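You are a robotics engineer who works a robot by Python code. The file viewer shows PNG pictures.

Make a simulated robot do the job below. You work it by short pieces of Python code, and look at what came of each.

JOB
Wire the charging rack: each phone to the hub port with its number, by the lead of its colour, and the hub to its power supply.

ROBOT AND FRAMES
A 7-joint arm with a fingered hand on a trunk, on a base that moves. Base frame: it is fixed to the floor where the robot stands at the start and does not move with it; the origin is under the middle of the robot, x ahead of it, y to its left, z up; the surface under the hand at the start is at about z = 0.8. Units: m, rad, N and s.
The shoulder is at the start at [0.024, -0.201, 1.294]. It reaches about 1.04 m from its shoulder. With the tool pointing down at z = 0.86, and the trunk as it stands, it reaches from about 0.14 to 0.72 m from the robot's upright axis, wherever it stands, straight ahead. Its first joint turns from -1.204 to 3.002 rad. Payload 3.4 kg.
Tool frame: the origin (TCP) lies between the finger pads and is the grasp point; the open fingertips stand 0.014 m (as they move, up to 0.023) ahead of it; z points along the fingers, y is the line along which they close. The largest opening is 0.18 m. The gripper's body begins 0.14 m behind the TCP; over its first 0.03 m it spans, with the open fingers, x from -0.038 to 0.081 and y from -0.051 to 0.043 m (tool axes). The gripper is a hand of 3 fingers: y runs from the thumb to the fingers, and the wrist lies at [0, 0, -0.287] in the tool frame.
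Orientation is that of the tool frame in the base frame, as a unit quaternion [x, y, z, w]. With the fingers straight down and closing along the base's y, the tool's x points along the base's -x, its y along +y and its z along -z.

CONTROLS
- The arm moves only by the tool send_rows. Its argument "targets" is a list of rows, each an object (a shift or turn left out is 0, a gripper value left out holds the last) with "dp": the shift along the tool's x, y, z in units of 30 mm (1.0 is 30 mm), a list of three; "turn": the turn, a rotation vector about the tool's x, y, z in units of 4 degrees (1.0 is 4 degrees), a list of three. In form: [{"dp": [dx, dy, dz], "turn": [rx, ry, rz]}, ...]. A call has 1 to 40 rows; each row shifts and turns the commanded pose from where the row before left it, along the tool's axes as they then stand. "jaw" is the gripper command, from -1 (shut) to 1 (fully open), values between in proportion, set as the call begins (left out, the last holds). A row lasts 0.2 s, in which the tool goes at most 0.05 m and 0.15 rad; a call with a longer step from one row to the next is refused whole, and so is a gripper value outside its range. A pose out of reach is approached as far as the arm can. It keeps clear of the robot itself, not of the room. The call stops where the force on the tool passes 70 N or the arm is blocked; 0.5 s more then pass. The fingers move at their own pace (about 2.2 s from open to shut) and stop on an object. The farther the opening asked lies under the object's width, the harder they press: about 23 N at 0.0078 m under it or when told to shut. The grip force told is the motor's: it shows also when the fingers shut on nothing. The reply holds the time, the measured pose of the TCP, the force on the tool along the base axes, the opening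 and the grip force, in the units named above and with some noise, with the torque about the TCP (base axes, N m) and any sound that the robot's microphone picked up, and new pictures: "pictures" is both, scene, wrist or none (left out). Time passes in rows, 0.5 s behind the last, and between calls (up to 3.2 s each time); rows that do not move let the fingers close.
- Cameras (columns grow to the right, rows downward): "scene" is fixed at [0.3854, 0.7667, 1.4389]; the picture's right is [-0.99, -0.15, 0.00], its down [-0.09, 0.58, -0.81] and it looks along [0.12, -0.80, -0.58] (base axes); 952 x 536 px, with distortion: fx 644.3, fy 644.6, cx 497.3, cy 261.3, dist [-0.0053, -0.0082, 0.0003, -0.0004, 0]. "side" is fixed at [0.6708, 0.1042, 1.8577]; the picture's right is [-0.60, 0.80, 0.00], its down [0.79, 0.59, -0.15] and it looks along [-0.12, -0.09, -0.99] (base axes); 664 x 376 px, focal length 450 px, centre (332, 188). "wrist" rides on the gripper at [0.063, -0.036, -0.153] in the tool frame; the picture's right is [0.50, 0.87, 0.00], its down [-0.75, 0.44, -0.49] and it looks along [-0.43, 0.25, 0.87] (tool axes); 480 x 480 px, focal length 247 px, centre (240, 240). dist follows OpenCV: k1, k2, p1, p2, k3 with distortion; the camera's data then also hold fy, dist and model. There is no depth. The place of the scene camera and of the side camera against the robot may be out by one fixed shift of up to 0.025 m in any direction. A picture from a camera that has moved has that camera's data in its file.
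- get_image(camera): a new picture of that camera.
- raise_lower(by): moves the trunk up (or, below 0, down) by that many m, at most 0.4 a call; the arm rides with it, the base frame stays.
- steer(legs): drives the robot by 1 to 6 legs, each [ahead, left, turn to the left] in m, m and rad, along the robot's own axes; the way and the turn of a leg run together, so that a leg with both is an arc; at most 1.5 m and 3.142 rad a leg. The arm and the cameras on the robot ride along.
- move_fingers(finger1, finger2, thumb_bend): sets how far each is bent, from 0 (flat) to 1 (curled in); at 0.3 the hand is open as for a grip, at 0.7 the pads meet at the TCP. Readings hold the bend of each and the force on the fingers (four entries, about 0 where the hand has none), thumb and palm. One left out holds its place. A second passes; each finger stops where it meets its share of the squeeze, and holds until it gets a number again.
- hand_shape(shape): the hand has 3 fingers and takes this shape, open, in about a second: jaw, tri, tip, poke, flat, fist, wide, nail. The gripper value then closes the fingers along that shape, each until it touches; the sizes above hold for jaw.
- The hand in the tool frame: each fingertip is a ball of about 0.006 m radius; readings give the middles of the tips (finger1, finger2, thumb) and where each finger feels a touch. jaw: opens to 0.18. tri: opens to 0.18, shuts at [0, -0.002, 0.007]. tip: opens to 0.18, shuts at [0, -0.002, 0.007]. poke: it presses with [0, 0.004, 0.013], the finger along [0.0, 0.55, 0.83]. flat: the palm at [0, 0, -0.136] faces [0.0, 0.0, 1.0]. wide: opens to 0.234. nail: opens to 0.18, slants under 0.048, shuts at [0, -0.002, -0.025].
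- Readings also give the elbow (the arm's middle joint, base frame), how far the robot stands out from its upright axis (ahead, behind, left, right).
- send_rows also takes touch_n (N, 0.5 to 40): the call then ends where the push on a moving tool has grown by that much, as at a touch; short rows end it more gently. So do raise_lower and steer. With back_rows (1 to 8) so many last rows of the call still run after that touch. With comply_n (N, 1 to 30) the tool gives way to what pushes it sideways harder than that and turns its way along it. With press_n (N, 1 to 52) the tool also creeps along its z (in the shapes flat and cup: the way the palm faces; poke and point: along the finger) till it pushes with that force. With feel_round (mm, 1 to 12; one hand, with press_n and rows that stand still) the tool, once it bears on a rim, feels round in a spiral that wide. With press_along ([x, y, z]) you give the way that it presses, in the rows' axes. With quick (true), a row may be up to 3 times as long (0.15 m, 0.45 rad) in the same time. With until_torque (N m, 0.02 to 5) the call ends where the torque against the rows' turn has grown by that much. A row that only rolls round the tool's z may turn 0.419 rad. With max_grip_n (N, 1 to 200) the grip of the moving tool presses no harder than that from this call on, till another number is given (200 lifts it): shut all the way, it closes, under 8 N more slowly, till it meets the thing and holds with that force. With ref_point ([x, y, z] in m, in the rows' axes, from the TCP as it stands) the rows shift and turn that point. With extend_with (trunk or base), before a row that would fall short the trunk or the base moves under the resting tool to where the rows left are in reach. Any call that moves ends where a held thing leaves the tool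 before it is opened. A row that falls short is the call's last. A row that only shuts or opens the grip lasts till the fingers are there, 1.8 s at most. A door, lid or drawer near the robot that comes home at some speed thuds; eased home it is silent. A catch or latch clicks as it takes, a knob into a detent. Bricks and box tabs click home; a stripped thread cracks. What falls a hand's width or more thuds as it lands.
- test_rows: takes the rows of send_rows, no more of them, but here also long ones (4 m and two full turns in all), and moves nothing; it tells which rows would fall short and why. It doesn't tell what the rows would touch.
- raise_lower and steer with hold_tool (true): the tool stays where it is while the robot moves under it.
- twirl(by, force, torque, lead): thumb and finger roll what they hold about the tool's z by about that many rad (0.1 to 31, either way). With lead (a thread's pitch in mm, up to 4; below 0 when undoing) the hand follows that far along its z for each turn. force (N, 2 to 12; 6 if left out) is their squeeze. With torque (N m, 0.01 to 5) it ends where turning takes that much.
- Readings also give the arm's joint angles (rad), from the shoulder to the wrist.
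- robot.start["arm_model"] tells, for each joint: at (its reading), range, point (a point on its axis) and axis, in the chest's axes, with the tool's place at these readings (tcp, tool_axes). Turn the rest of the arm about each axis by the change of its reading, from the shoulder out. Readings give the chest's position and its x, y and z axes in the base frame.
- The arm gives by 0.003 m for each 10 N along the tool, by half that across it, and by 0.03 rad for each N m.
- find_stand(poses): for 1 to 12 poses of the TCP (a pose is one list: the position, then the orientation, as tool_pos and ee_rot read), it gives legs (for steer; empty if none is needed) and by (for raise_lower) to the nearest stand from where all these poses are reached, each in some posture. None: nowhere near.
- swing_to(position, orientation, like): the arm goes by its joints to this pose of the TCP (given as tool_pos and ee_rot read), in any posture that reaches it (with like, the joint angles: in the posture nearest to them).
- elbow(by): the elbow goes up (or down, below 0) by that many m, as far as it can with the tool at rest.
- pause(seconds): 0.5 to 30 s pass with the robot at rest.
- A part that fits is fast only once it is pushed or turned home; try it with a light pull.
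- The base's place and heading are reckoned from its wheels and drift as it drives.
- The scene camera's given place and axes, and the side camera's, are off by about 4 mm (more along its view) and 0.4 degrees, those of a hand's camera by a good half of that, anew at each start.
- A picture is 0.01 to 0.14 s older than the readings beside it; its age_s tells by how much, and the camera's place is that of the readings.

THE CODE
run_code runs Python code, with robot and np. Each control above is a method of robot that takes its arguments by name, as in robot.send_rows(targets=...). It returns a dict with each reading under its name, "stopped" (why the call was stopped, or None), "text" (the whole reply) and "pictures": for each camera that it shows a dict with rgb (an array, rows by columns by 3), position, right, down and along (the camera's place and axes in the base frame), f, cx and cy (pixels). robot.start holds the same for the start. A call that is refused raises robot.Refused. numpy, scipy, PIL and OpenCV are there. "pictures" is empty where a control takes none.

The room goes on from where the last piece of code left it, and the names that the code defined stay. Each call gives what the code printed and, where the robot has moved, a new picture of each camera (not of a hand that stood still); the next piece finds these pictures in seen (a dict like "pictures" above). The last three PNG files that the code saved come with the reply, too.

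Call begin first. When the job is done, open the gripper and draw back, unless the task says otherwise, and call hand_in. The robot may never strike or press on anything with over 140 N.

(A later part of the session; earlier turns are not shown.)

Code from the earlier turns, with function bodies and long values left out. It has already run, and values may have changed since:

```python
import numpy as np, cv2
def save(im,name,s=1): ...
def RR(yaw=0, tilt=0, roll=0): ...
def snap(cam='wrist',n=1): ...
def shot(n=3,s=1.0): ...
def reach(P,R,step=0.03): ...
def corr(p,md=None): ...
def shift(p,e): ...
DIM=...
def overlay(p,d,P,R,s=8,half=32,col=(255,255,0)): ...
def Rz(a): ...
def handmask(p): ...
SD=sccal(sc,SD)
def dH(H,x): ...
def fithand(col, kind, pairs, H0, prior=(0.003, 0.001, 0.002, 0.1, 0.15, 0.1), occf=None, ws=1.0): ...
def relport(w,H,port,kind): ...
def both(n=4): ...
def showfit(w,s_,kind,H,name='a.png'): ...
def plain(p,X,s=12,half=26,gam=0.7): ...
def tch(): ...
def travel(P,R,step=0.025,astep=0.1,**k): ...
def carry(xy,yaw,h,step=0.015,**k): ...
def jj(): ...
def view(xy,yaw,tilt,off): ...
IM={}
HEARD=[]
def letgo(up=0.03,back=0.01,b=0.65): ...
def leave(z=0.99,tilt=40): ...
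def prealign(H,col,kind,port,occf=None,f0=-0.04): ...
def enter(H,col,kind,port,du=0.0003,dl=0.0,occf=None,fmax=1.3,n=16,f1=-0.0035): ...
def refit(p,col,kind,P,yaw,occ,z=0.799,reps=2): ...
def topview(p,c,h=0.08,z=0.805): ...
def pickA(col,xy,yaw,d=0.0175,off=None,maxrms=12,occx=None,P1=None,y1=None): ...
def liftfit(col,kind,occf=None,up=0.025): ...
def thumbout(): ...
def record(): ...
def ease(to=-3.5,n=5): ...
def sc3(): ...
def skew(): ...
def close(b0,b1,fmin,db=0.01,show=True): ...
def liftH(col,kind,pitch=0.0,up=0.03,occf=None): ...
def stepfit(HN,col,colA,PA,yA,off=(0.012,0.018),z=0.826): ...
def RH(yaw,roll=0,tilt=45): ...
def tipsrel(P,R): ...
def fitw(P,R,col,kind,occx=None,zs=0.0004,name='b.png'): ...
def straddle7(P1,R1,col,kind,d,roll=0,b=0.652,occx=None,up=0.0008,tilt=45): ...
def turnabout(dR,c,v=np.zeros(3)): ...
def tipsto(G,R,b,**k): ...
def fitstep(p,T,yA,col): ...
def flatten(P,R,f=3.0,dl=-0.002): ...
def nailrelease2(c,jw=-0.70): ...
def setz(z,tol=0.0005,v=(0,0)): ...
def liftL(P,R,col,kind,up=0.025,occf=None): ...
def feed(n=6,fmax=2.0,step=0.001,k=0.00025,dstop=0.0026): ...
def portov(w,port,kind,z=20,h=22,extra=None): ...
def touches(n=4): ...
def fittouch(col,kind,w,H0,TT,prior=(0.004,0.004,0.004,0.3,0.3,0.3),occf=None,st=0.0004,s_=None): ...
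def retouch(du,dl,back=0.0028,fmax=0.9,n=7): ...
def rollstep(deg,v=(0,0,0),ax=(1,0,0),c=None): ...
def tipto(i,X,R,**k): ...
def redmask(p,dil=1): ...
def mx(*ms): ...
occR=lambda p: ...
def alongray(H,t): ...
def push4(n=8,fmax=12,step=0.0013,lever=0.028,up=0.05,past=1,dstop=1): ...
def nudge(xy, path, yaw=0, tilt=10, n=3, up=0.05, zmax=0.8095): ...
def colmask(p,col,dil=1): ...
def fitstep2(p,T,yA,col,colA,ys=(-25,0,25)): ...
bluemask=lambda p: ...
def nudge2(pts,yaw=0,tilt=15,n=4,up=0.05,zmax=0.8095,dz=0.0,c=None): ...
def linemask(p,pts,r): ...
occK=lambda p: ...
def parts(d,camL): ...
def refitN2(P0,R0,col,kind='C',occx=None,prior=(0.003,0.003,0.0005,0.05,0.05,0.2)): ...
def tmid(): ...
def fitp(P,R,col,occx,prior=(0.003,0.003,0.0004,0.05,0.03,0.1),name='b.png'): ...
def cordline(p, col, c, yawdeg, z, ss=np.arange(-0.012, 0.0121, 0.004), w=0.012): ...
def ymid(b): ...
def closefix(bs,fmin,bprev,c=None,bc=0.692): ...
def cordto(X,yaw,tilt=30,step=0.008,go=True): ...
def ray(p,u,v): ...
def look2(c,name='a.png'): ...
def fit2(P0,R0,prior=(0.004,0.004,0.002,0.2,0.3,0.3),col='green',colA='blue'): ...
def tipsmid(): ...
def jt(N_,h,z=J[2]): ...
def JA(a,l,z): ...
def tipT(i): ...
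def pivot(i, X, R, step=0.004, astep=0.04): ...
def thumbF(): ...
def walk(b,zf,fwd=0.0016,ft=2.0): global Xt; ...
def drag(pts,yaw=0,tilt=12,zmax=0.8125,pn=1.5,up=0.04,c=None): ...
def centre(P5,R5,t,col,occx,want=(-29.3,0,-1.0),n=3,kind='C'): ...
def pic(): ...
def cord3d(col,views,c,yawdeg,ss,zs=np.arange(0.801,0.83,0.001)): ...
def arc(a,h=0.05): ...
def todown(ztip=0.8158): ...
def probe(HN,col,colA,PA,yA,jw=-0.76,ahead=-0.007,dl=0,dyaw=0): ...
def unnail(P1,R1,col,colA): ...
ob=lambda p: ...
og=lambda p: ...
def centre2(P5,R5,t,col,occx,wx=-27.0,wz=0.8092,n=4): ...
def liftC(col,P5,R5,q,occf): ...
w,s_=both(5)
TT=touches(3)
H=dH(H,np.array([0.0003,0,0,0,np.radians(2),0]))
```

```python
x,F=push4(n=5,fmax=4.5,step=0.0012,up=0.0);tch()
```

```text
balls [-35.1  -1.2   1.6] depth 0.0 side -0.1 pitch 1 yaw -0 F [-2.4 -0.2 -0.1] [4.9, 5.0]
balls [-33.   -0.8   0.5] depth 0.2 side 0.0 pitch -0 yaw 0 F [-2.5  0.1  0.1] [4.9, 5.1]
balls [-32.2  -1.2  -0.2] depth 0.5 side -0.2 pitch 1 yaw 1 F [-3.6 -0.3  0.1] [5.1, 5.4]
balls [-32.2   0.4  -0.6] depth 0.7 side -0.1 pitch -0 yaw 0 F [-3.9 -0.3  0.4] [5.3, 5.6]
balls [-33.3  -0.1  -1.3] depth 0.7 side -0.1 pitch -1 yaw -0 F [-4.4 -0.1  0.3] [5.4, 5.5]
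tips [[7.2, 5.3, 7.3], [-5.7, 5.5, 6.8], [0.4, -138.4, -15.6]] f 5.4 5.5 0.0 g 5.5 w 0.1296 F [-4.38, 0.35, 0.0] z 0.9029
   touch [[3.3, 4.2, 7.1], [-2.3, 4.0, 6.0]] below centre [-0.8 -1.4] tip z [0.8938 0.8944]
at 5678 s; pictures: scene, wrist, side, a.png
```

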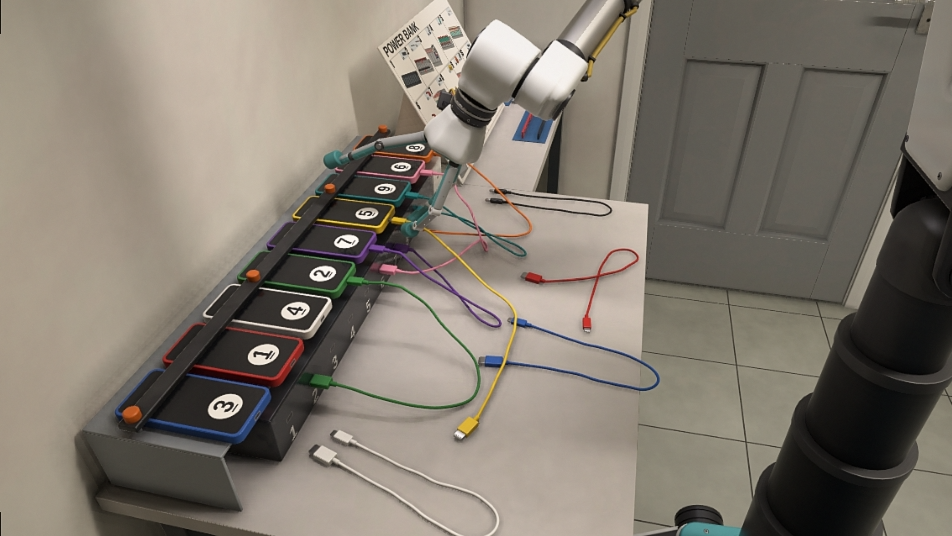

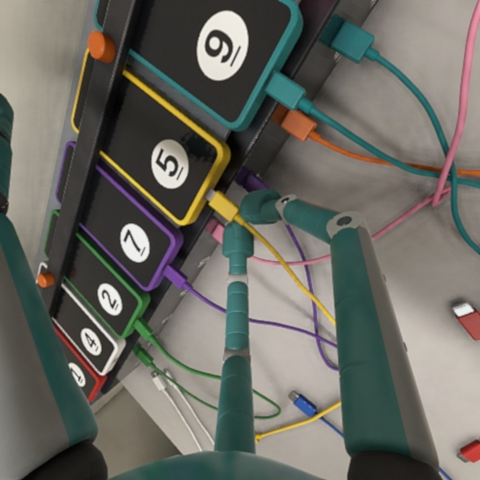

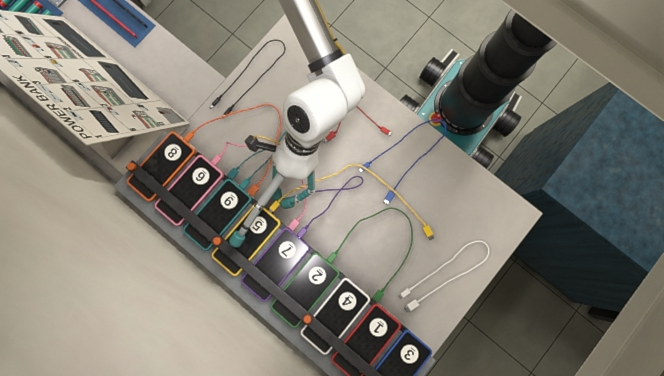

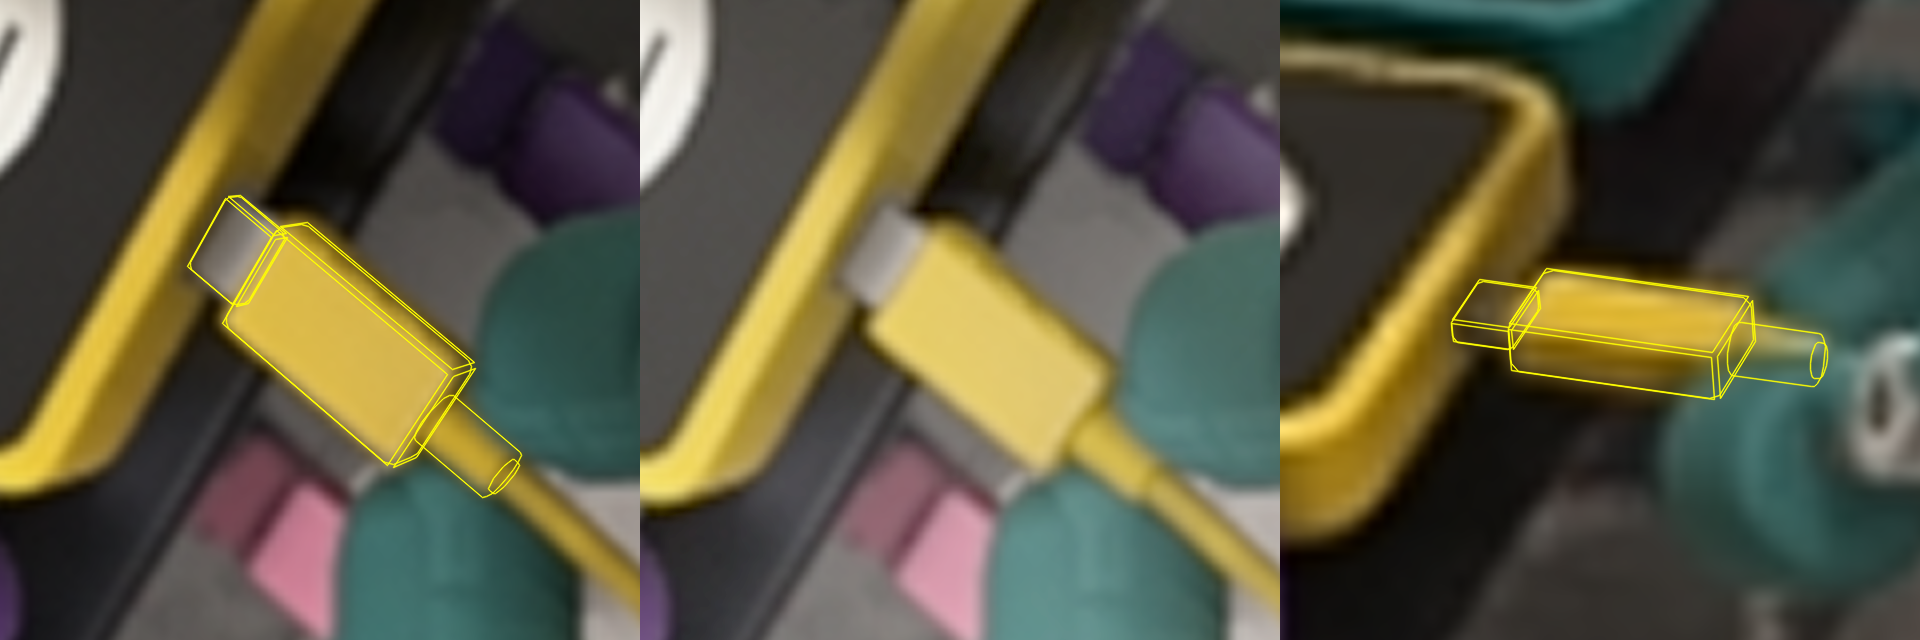

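```python
n0=len(HEARD);x,F=push4(n=7,fmax=10,step=0.0013,up=0.1);tch();print(HEARD[n0:])
```

```text
balls [-29.   -2.1  -1.2] depth 1.0 side -0.2 pitch -0 yaw -0 F [-5.5 -0.1 -0.1] [5.7, 5.8]
   HEARD snap at 5680.2
balls [-26.4   1.9   3.4] depth 5.1 side -0.2 pitch 5 yaw -1 F [-9.1 -0.1 -0.9] [8.5, 6.4]
balls [-24.8  -0.2  -0.8] depth 5.7 side -0.0 pitch 3 yaw 0 F [-10.9  -0.9  -0.5] [9.5, 7.0]
tips [[6.5, -0.8, 6.4], [-5.9, -1.0, 7.3], [0.4, -138.4, -15.6]] f 9.5 7.0 0.0 g 8.2 w 0.1234 F [-10.95, -0.1, -0.83] z 0.9003
   touch [[5.0, -3.1, 7.6], [-3.9, -2.9, 8.0]] below centre [-0.1 -0.3] tip z [0.8948 0.8944]
[(5680.2, 'snap')]
at 5683 s; pictures: scene, wrist, side, a.png
```

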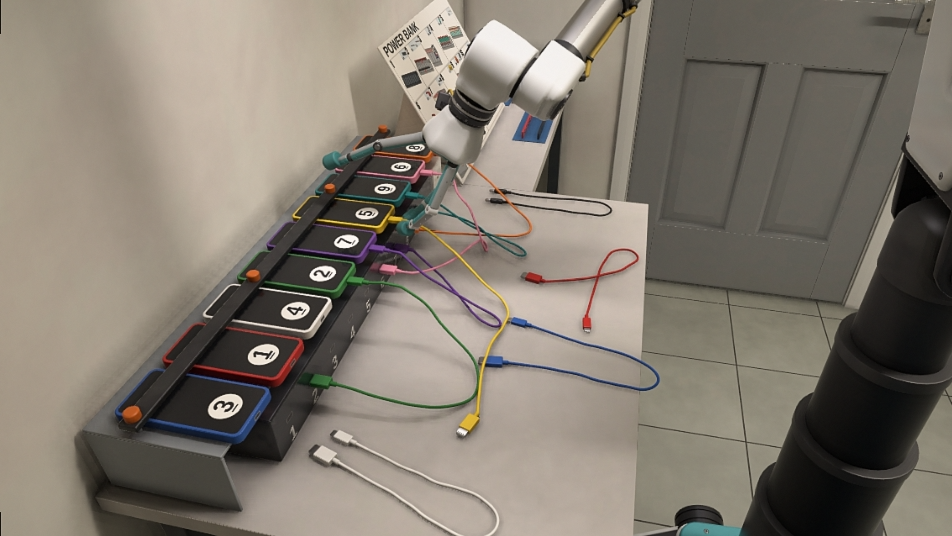

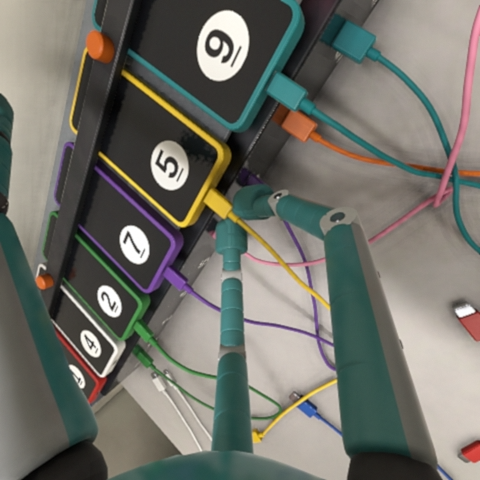

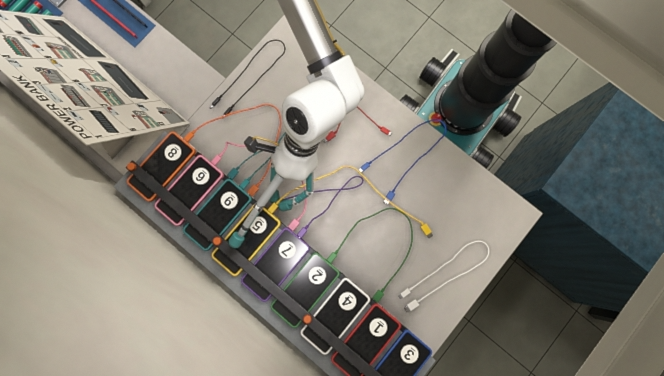

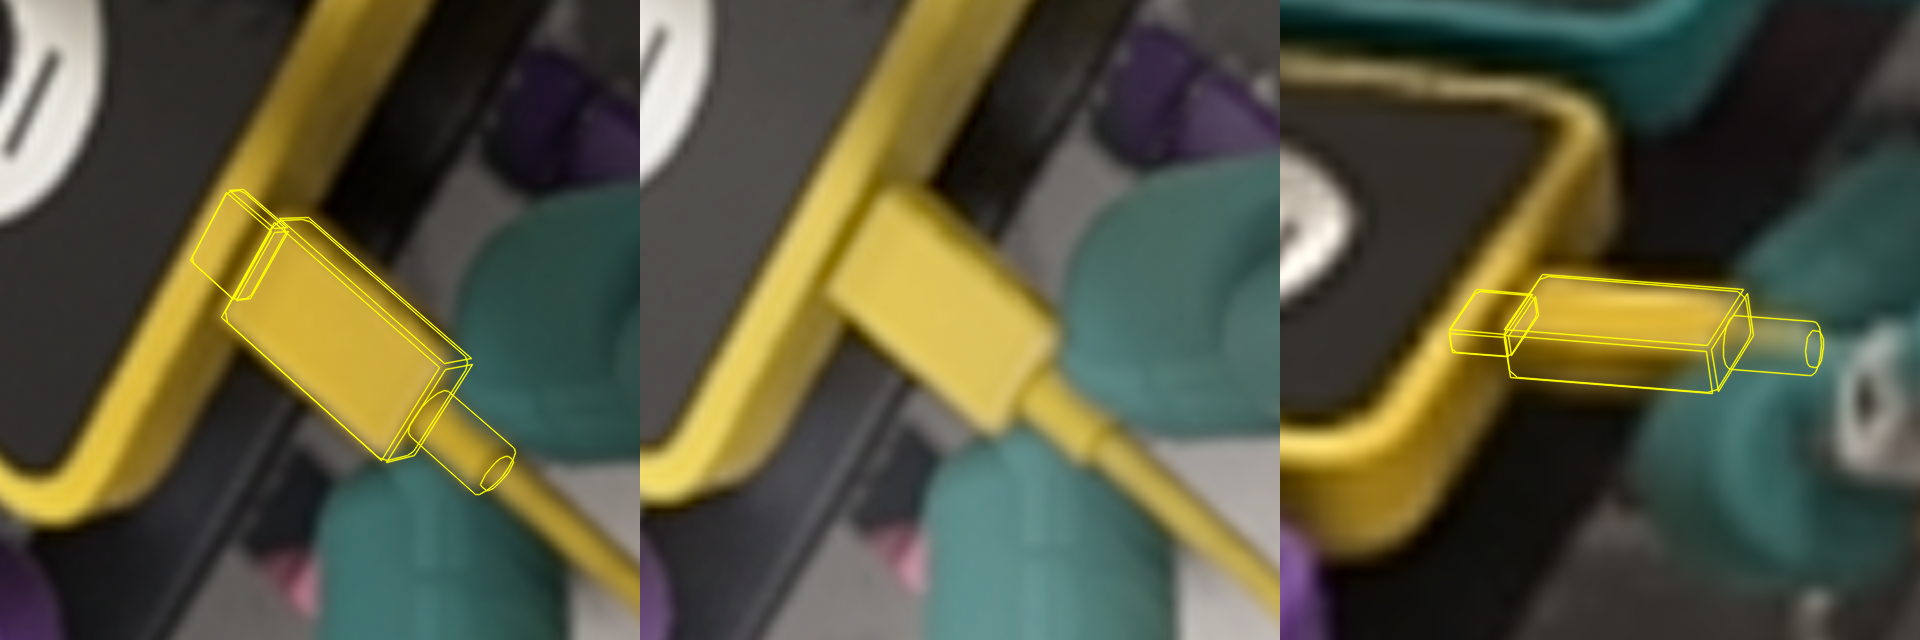

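```python
ease();letgo(b=0.65);record();leave()
s_=shift(snap('scene',4),SD);save(topview(s_,[0.50,0.2],0.24,0.803),'b.png')
```

```text
F [-9.1 -0.5 -1. ] [8.5, 6.3]
  F [-6.6 -0.2 -0.9] [7.3, 5.7]
  F [-4.4  0.4 -0.8] [6.1, 5.1]
  F [-2.7  0.4 -1.3] [5.8, 4.6]
tips [[14.3, 7.2, 6.9], [-15.7, 7.8, 7.0], [0.4, -138.4, -15.6]] f 0.0 0.0 0.1 g 0.1 w 0.1333 F [-0.13, 0.49, -0.1] z 0.9016
balls [-43.2   1.2  25. ] depth 5.1 side 0.1 pitch 2 yaw -0 F [-0.2  0.1  0.4] [0.0, 0.0]
['h2', 'porange', 'h8', 'pteal', 'h9', 'ppurple', 'h7', 'h6', 'ppink', 'pgreen', 'pyellow'] {'pteal': 6.2, 'h9': 9.3, 'ppurple': np.float64(6.2), 'h7': np.float64(9.2), 'h6': 8.2, 'ppink': 5.4, 'pgreen': 4.9, 'pyellow': 5.1}
at 5699 s; pictures: scene, wrist, side, a.png, b.png
```

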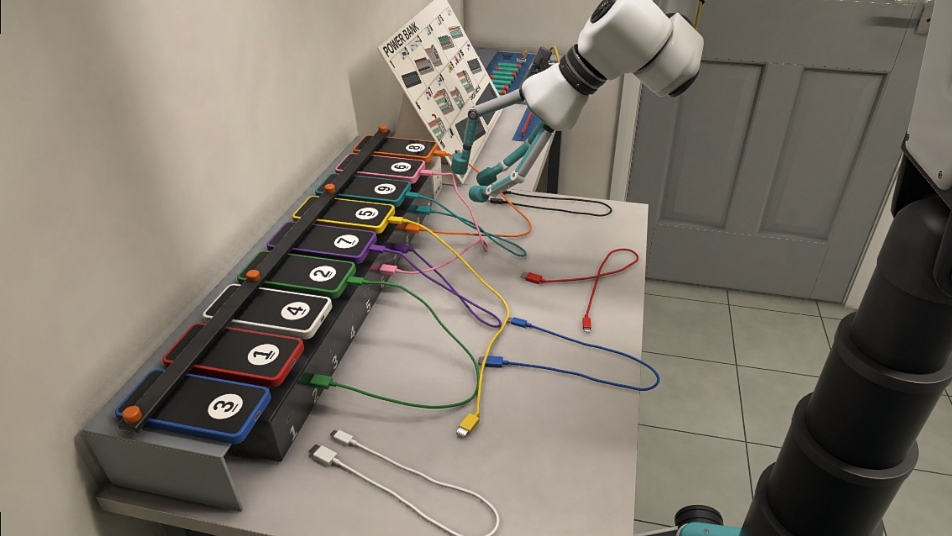

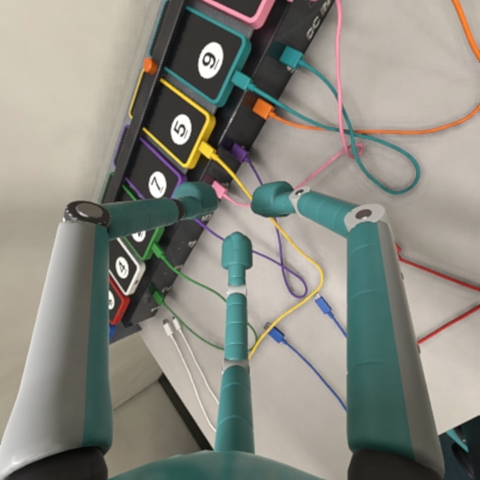

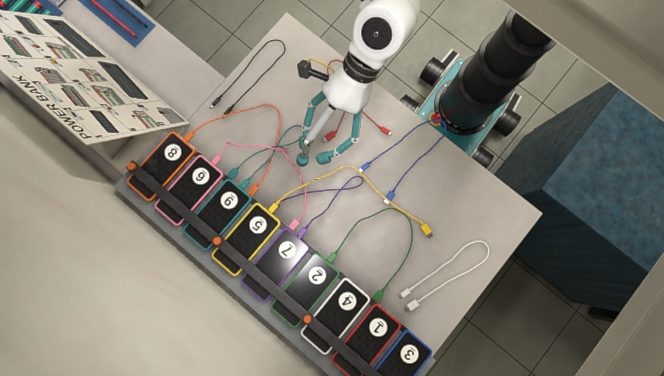

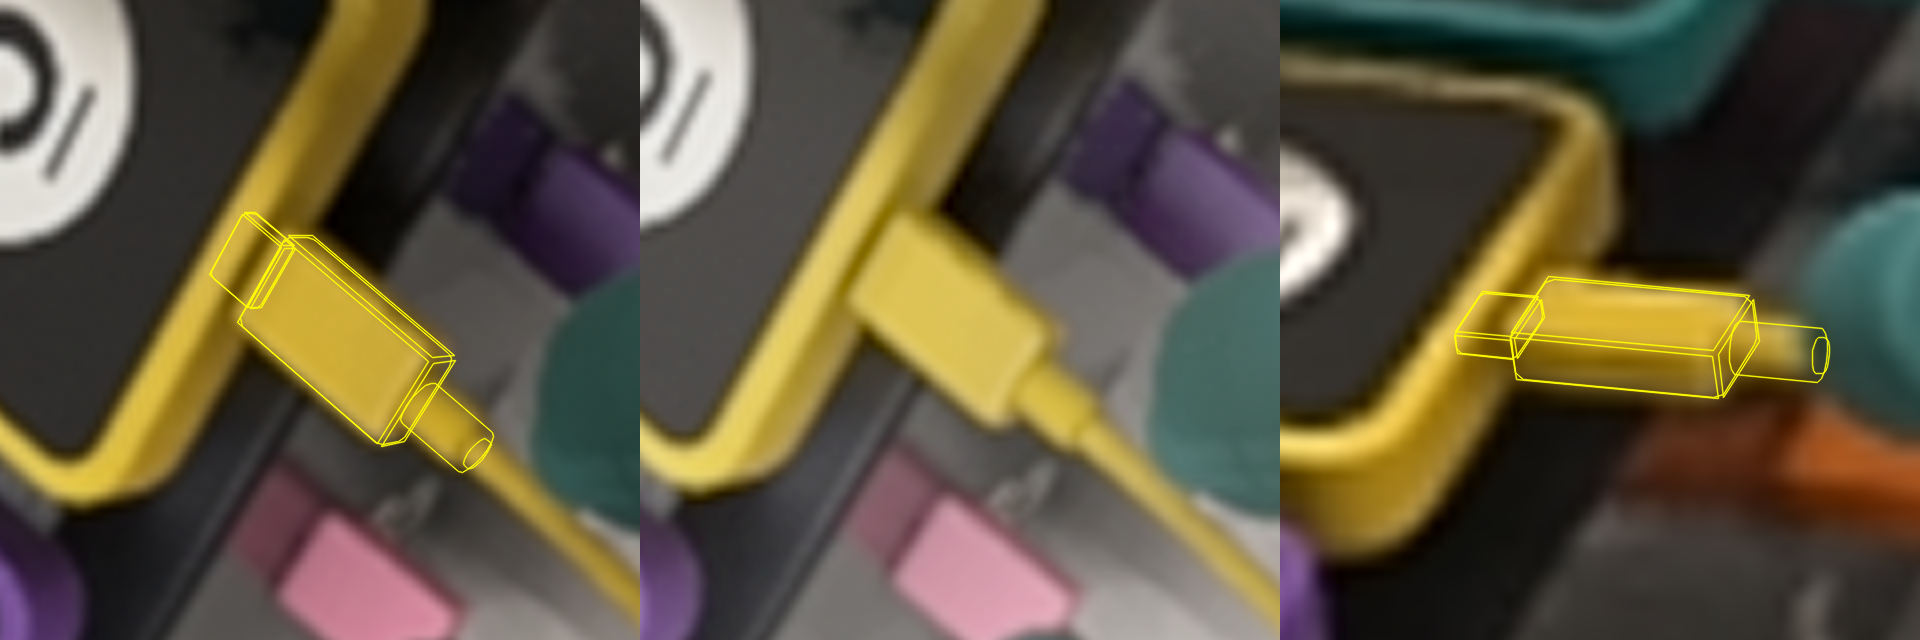

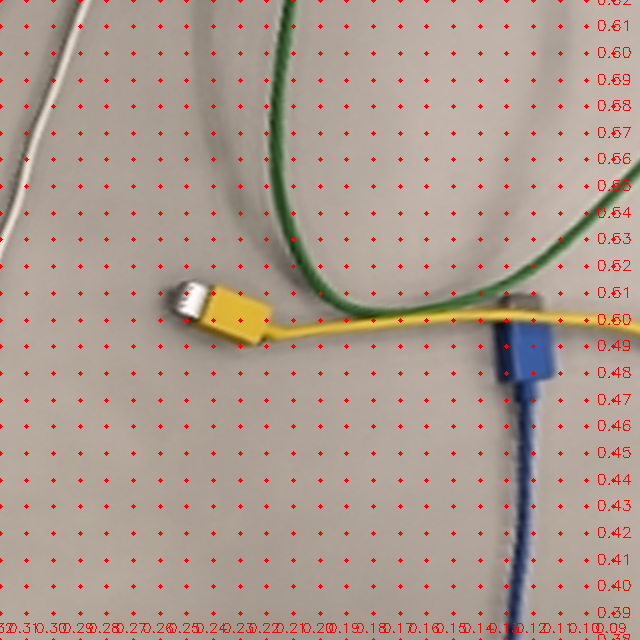

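```python
R=RR(68,45,-90);print(reach(np.array([0.495,0.222,0.81]),R))
travel(np.array([0.46,0.15,0.95]),RR(45,45,-90),step=0.02,astep=0.1);jj()
p=view([0.502,0.233],68,45,(-0.04,0.05,0.06));jj()
s_=shift(snap('scene',4),SD)
save(np.hstack([plain(p,np.array([0.502,0.233,0.803]),10,32),plain(s_,np.array([0.502,0.233,0.803]),10,32)]),'a.png')
```

```text
(True, 'every row is in reach')
q [1.11, 0.93, -2.03, 2.35, -0.05, -0.83, -1.87] elbow [0.26, -0.33, 1.25]
q [1.11, 0.76, -2.13, 2.03, -0.03, -0.41, -2.08] elbow [0.3, -0.29, 1.23]
at 5704 s; pictures: scene, wrist, side, a.png
```

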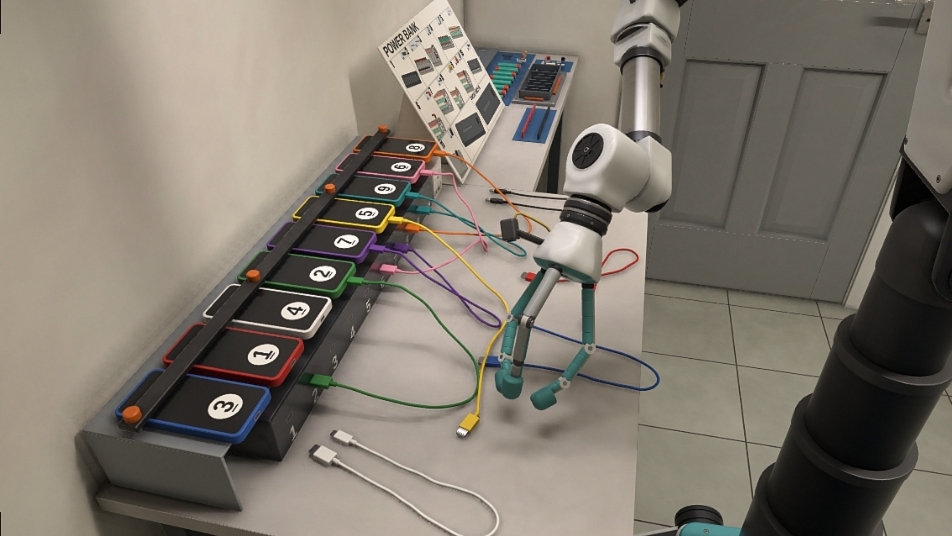

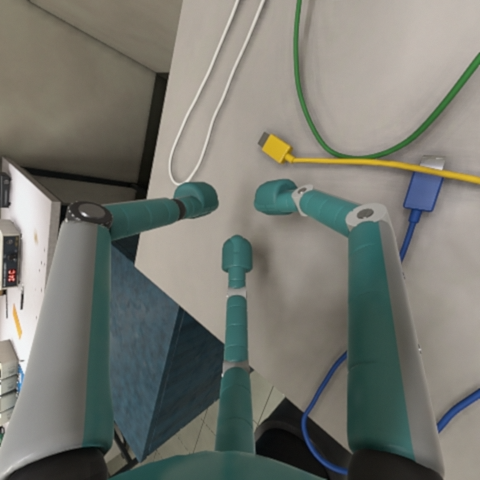

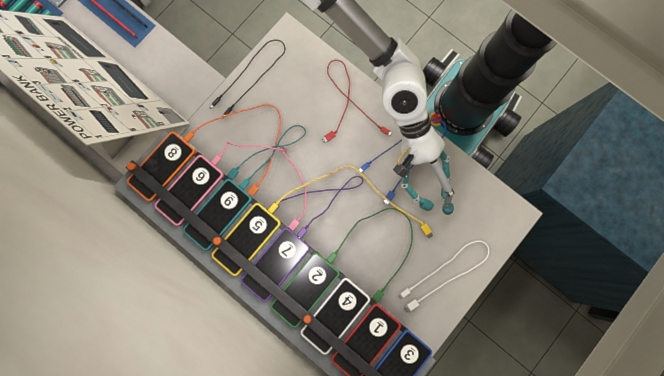

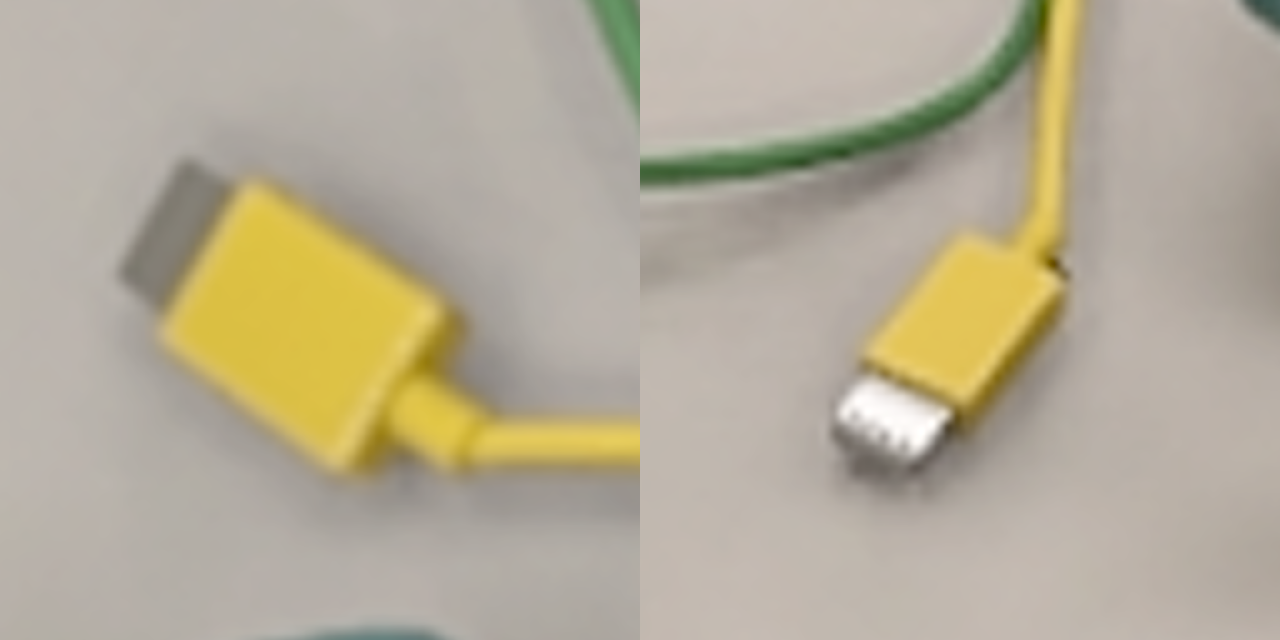

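```python
P1,y1=refit(p,'yellow','A',np.array([0.507,0.245,0.803]),np.radians(68),handmask(p),reps=3)
save(overlay(p,DIM['A'],P1,Rz(y1),10,32),'b.png')
PY,yY=pickA('yellow',None,None,P1=P1,y1=y1)
q=corr(shot(2,0.5));s_=shift(snap('scene',4),SD);c=P1-Rz(y1).apply([0.012,0,0]);save(np.hstack([IM['re'],plain(q,c,8,40),plain(s_,c,10,32)]),'a.png')
```

```text
refit yellow A [0.5055 0.246 ] 70.5 rms 7.7
refit yellow A [0.5042 0.2463] 71.2 rms 8.4
recheck [ 1.9 -1.5  0. ] 0.6
down True [0.8064 0.806  0.8253]
seat F [-0.1 -0.2  1.5] tip z [0.8078 0.8081] [0.8, 0.9]
tips [[13.0, 7.1, 6.8], [-12.3, 6.5, 6.0], [-0.4, -44.7, 7.0]] f 3.0 3.1 0.0 g 2.8 w 0.0373 F [-0.07, -0.14, 0.11] z 0.8177
   touch [[7.9, 5.9, 6.7], [-8.3, 6.2, 6.3]] below centre [-0.9 -0. ] tip z [0.8078 0.8087]
at 5720 s; pictures: scene, wrist, side, b.png, a.png
```

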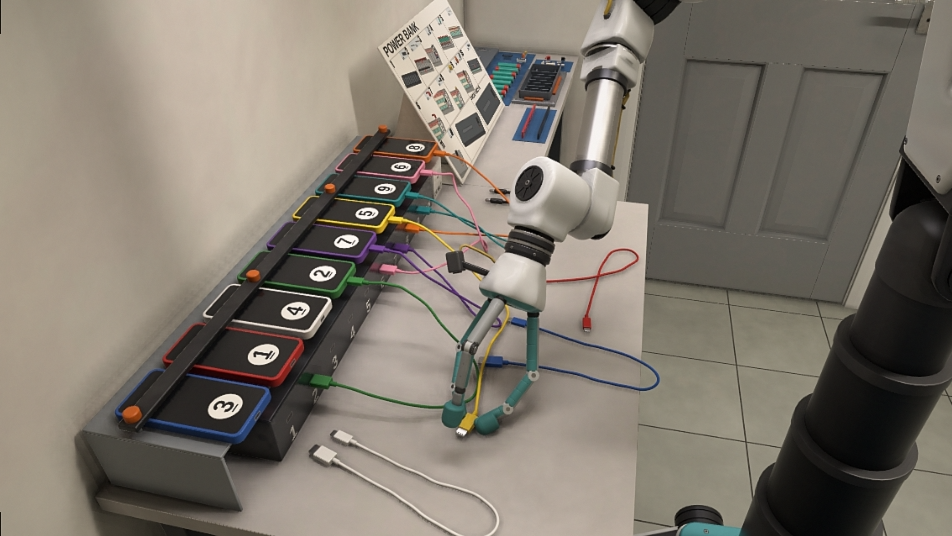

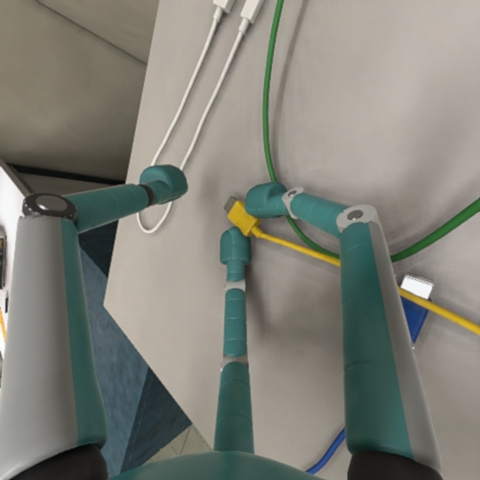

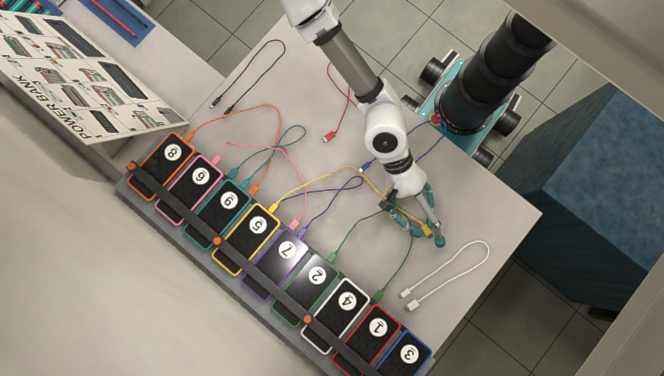

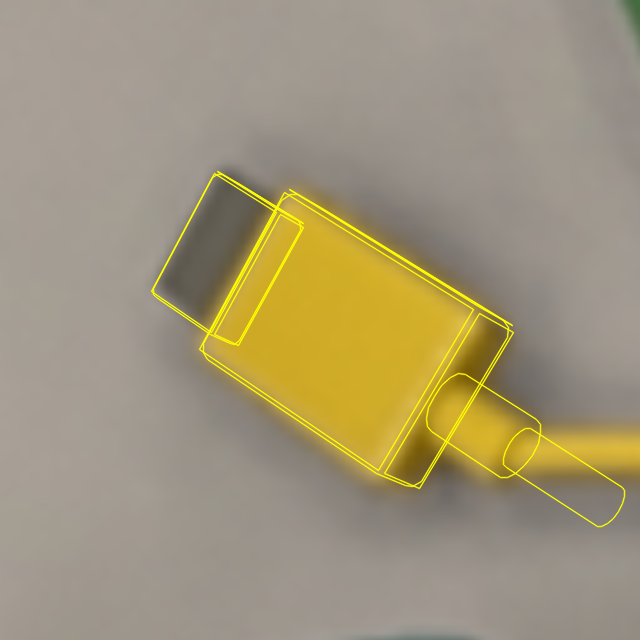

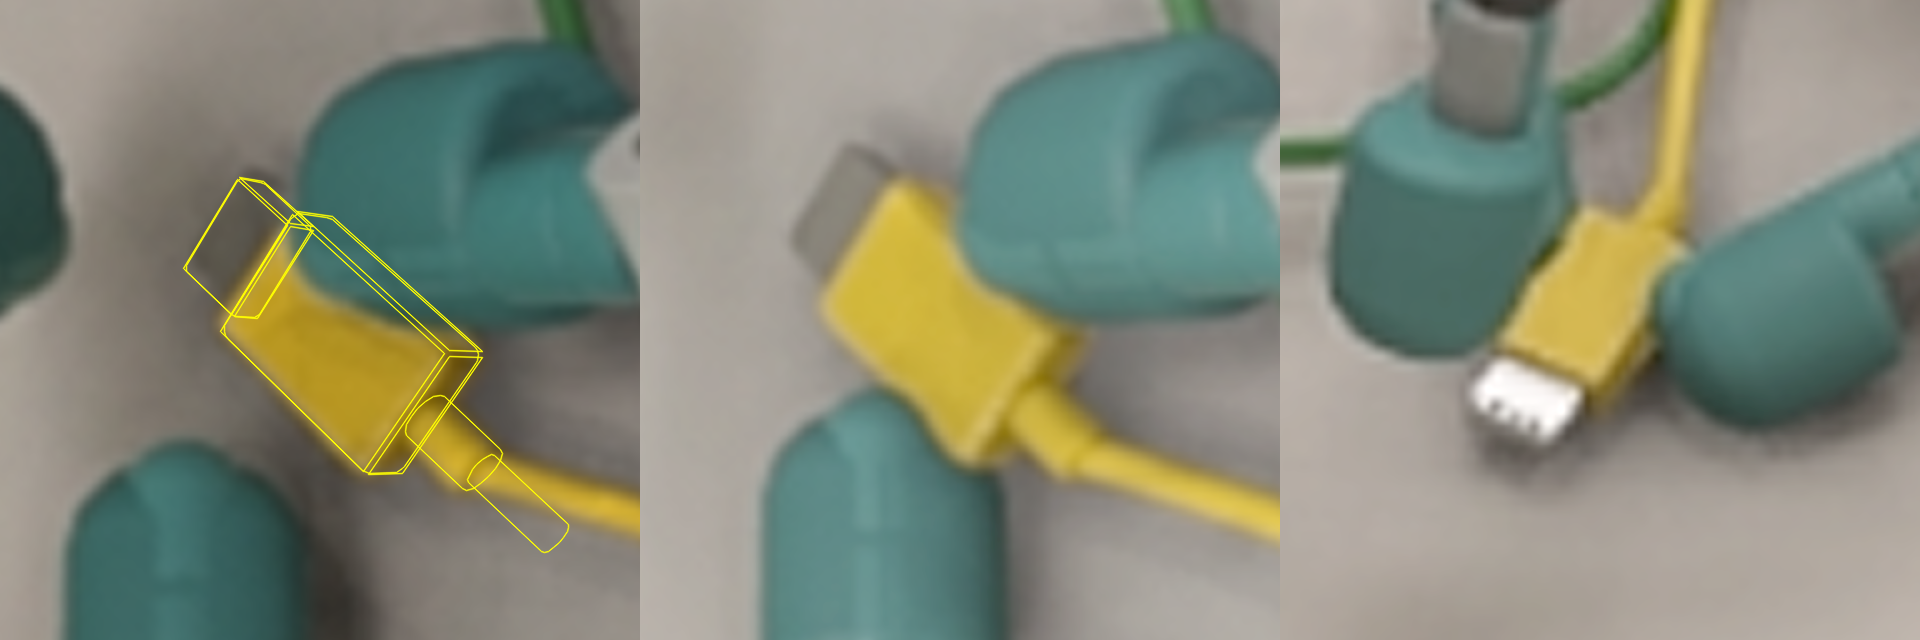

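```python
H=liftfit('yellow','A')
carry([0.495,0.19],55,0.08,step=0.008)
carry([0.51,0.11],25,0.09,step=0.008)
carry([0.56,0.06],-3,0.06,step=0.008);tch()
```

```text
tips [[12.9, 2.1, 6.2], [-11.4, 2.0, 4.1], [0.6, -50.5, 6.8]] f 8.5 8.3 0.0 g 8.4 w 0.0396 F [0.15, -0.33, -0.14] z 0.8176
   touch [[8.7, 1.8, 6.0], [-6.8, 1.8, 4.9]] below centre [-0.4  0.4] tip z [0.8118 0.8133]
no rack features
in hand: d(f,l,u) mm [ 2.8 -0.2 -1. ] roll,pitch,yaw [-7.7 -1.5  1.9] +- [0.14 0.17 0.24] [1.6 0.8 0.4] rms 12.9
at [0.495 0.19 ] 55 0.08 F [-0.2, -0.5, -0.1] ff [8.4, 8.5]
at [0.51 0.11] 25 0.09 F [0.2, -0.5, 0.6] ff [8.3, 8.4]
at [0.56 0.06] -3 0.06 F [0.2, -0.6, 0.8] ff [8.3, 8.4]
   touch [[9.0, 2.0, 5.9], [-6.9, 2.6, 4.8]] below centre [-0.3  0.9] tip z [0.8638 0.8654]
at 5735 s; pictures: scene, wrist, side, a.png
```

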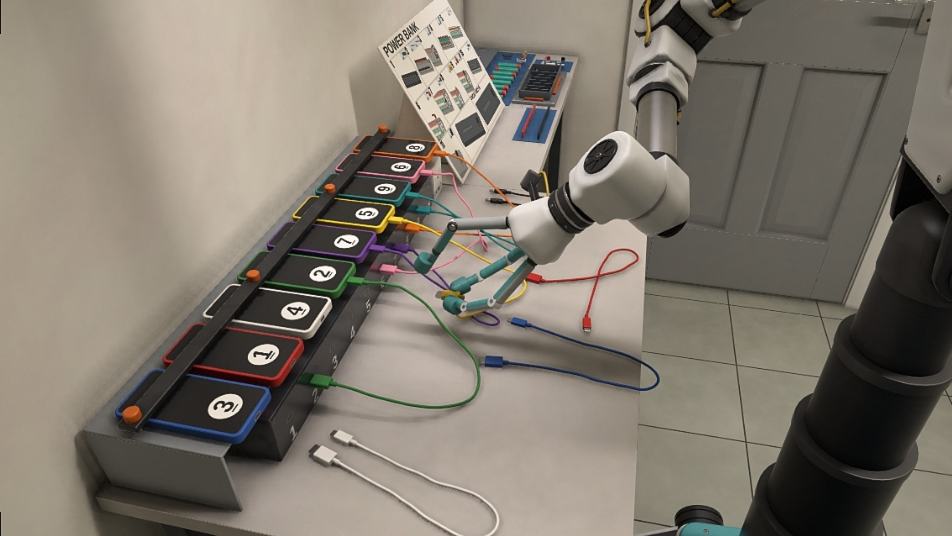

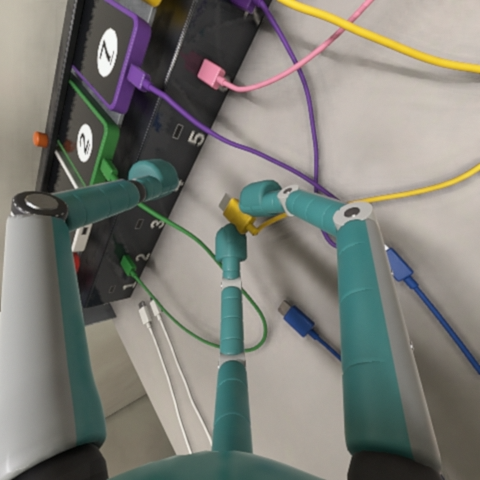

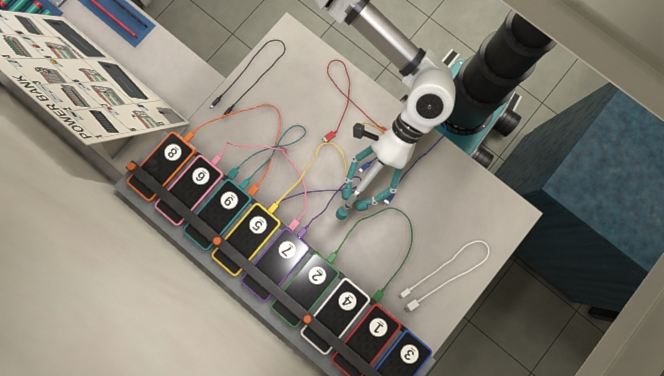

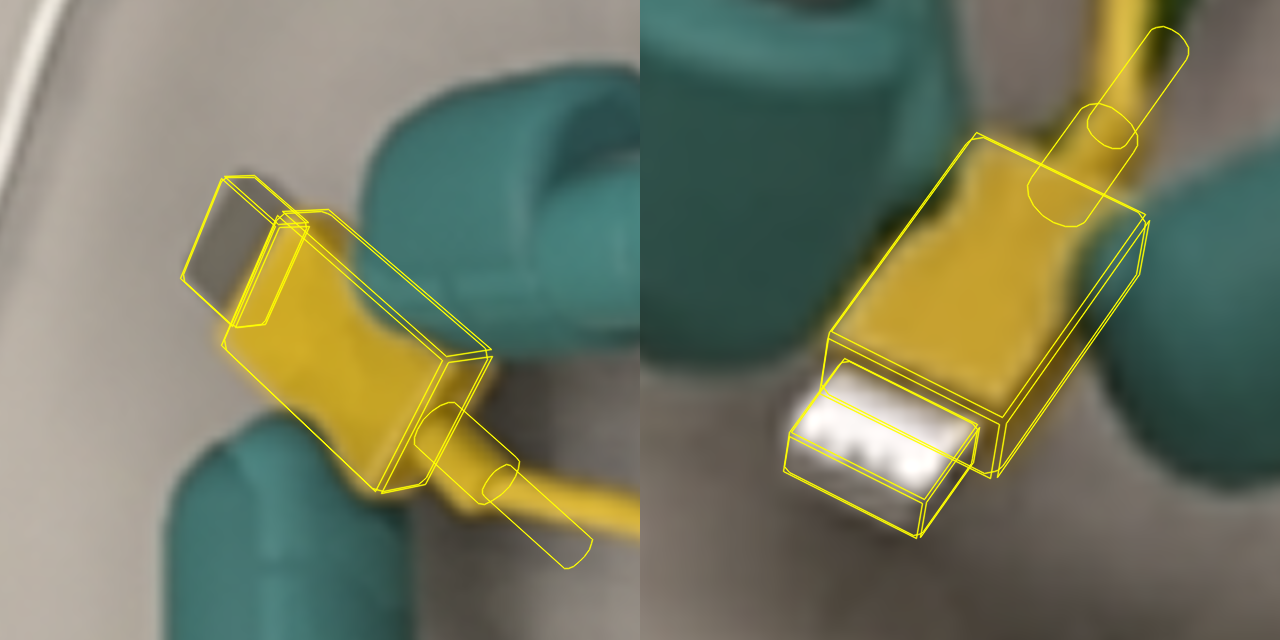

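```python
print(DIM['A']);DIM['A']['Lc']=0.0005
thumbout()
w,s_=both();H=fithand('yellow','A',[(w,s_)],H,prior=(0.003,0.0015,0.003,0.12,0.25,0.15));showfit(w,s_,'A',H,'c.png')
H,w=prealign(H,'yellow','A','h5');tch()
```

```text
{'L': 0.0232, 'W': 0.0152, 'H': 0.007, 'Ls': 0.0085, 'ws': 0.0116, 'hs': 0.0045, 'Lr': 0.008, 'rr': 0.0026, 'e': 0.001}
reg ['h4', 'h5', 'Lpurple'] shift mm [-0.5  0.4  0.1] res px 0.05
in hand: d(f,l,u) mm [ 0.2 -1.7 -1.4] roll,pitch,yaw [ 1.3  4.2 -3.9] +- [0.24 0.3  0.35] [2.1 1.1 0.9] rms 13.2
q [0.84, 0.73, -1.76, 1.85, -0.14, -1.08, -1.28] elbow [0.27, -0.28, 1.16]
reg ['h3', 'h4', 'pwhite'] shift mm [ 0.2 -1.1 -0.9] res px 0.13
in hand: d(f,l,u) mm [0.6 1.9 1.6] roll,pitch,yaw [-10.3 -16.4  -7.2] +- [0.23 0.27 0.3 ] [1.7 1.4 1.3] rms 13.9
nose to h5 (f,l,u) mm [-41.48   1.05   7.09] roll,pitch,yaw [-10.6 -16.6  -7.2]
aligned [-11.96  -0.5    0.09]
reg ['h5', 'pwhite', 'Lpurple'] shift mm [-0.1  1.4  1.1] res px 0.03
in hand: d(f,l,u) mm [ 0.2 -0.2 -0. ] roll,pitch,yaw [ 0.9 -0.5 -0.6] +- [0.43 0.98 1.05] [3.6 2.6 2.1] rms 23.2
nose to h5 (f,l,u) mm [-11.82  -0.7    0.11] roll,pitch,yaw [ 1.  -0.6 -0.6]
   touch [[8.0, 2.1, 5.9], [-7.9, 1.9, 4.9]] below centre [-1.8  1.7] tip z [0.8423 0.8515]
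at 5751 s; pictures: scene, wrist, side, c.png, b.png
```

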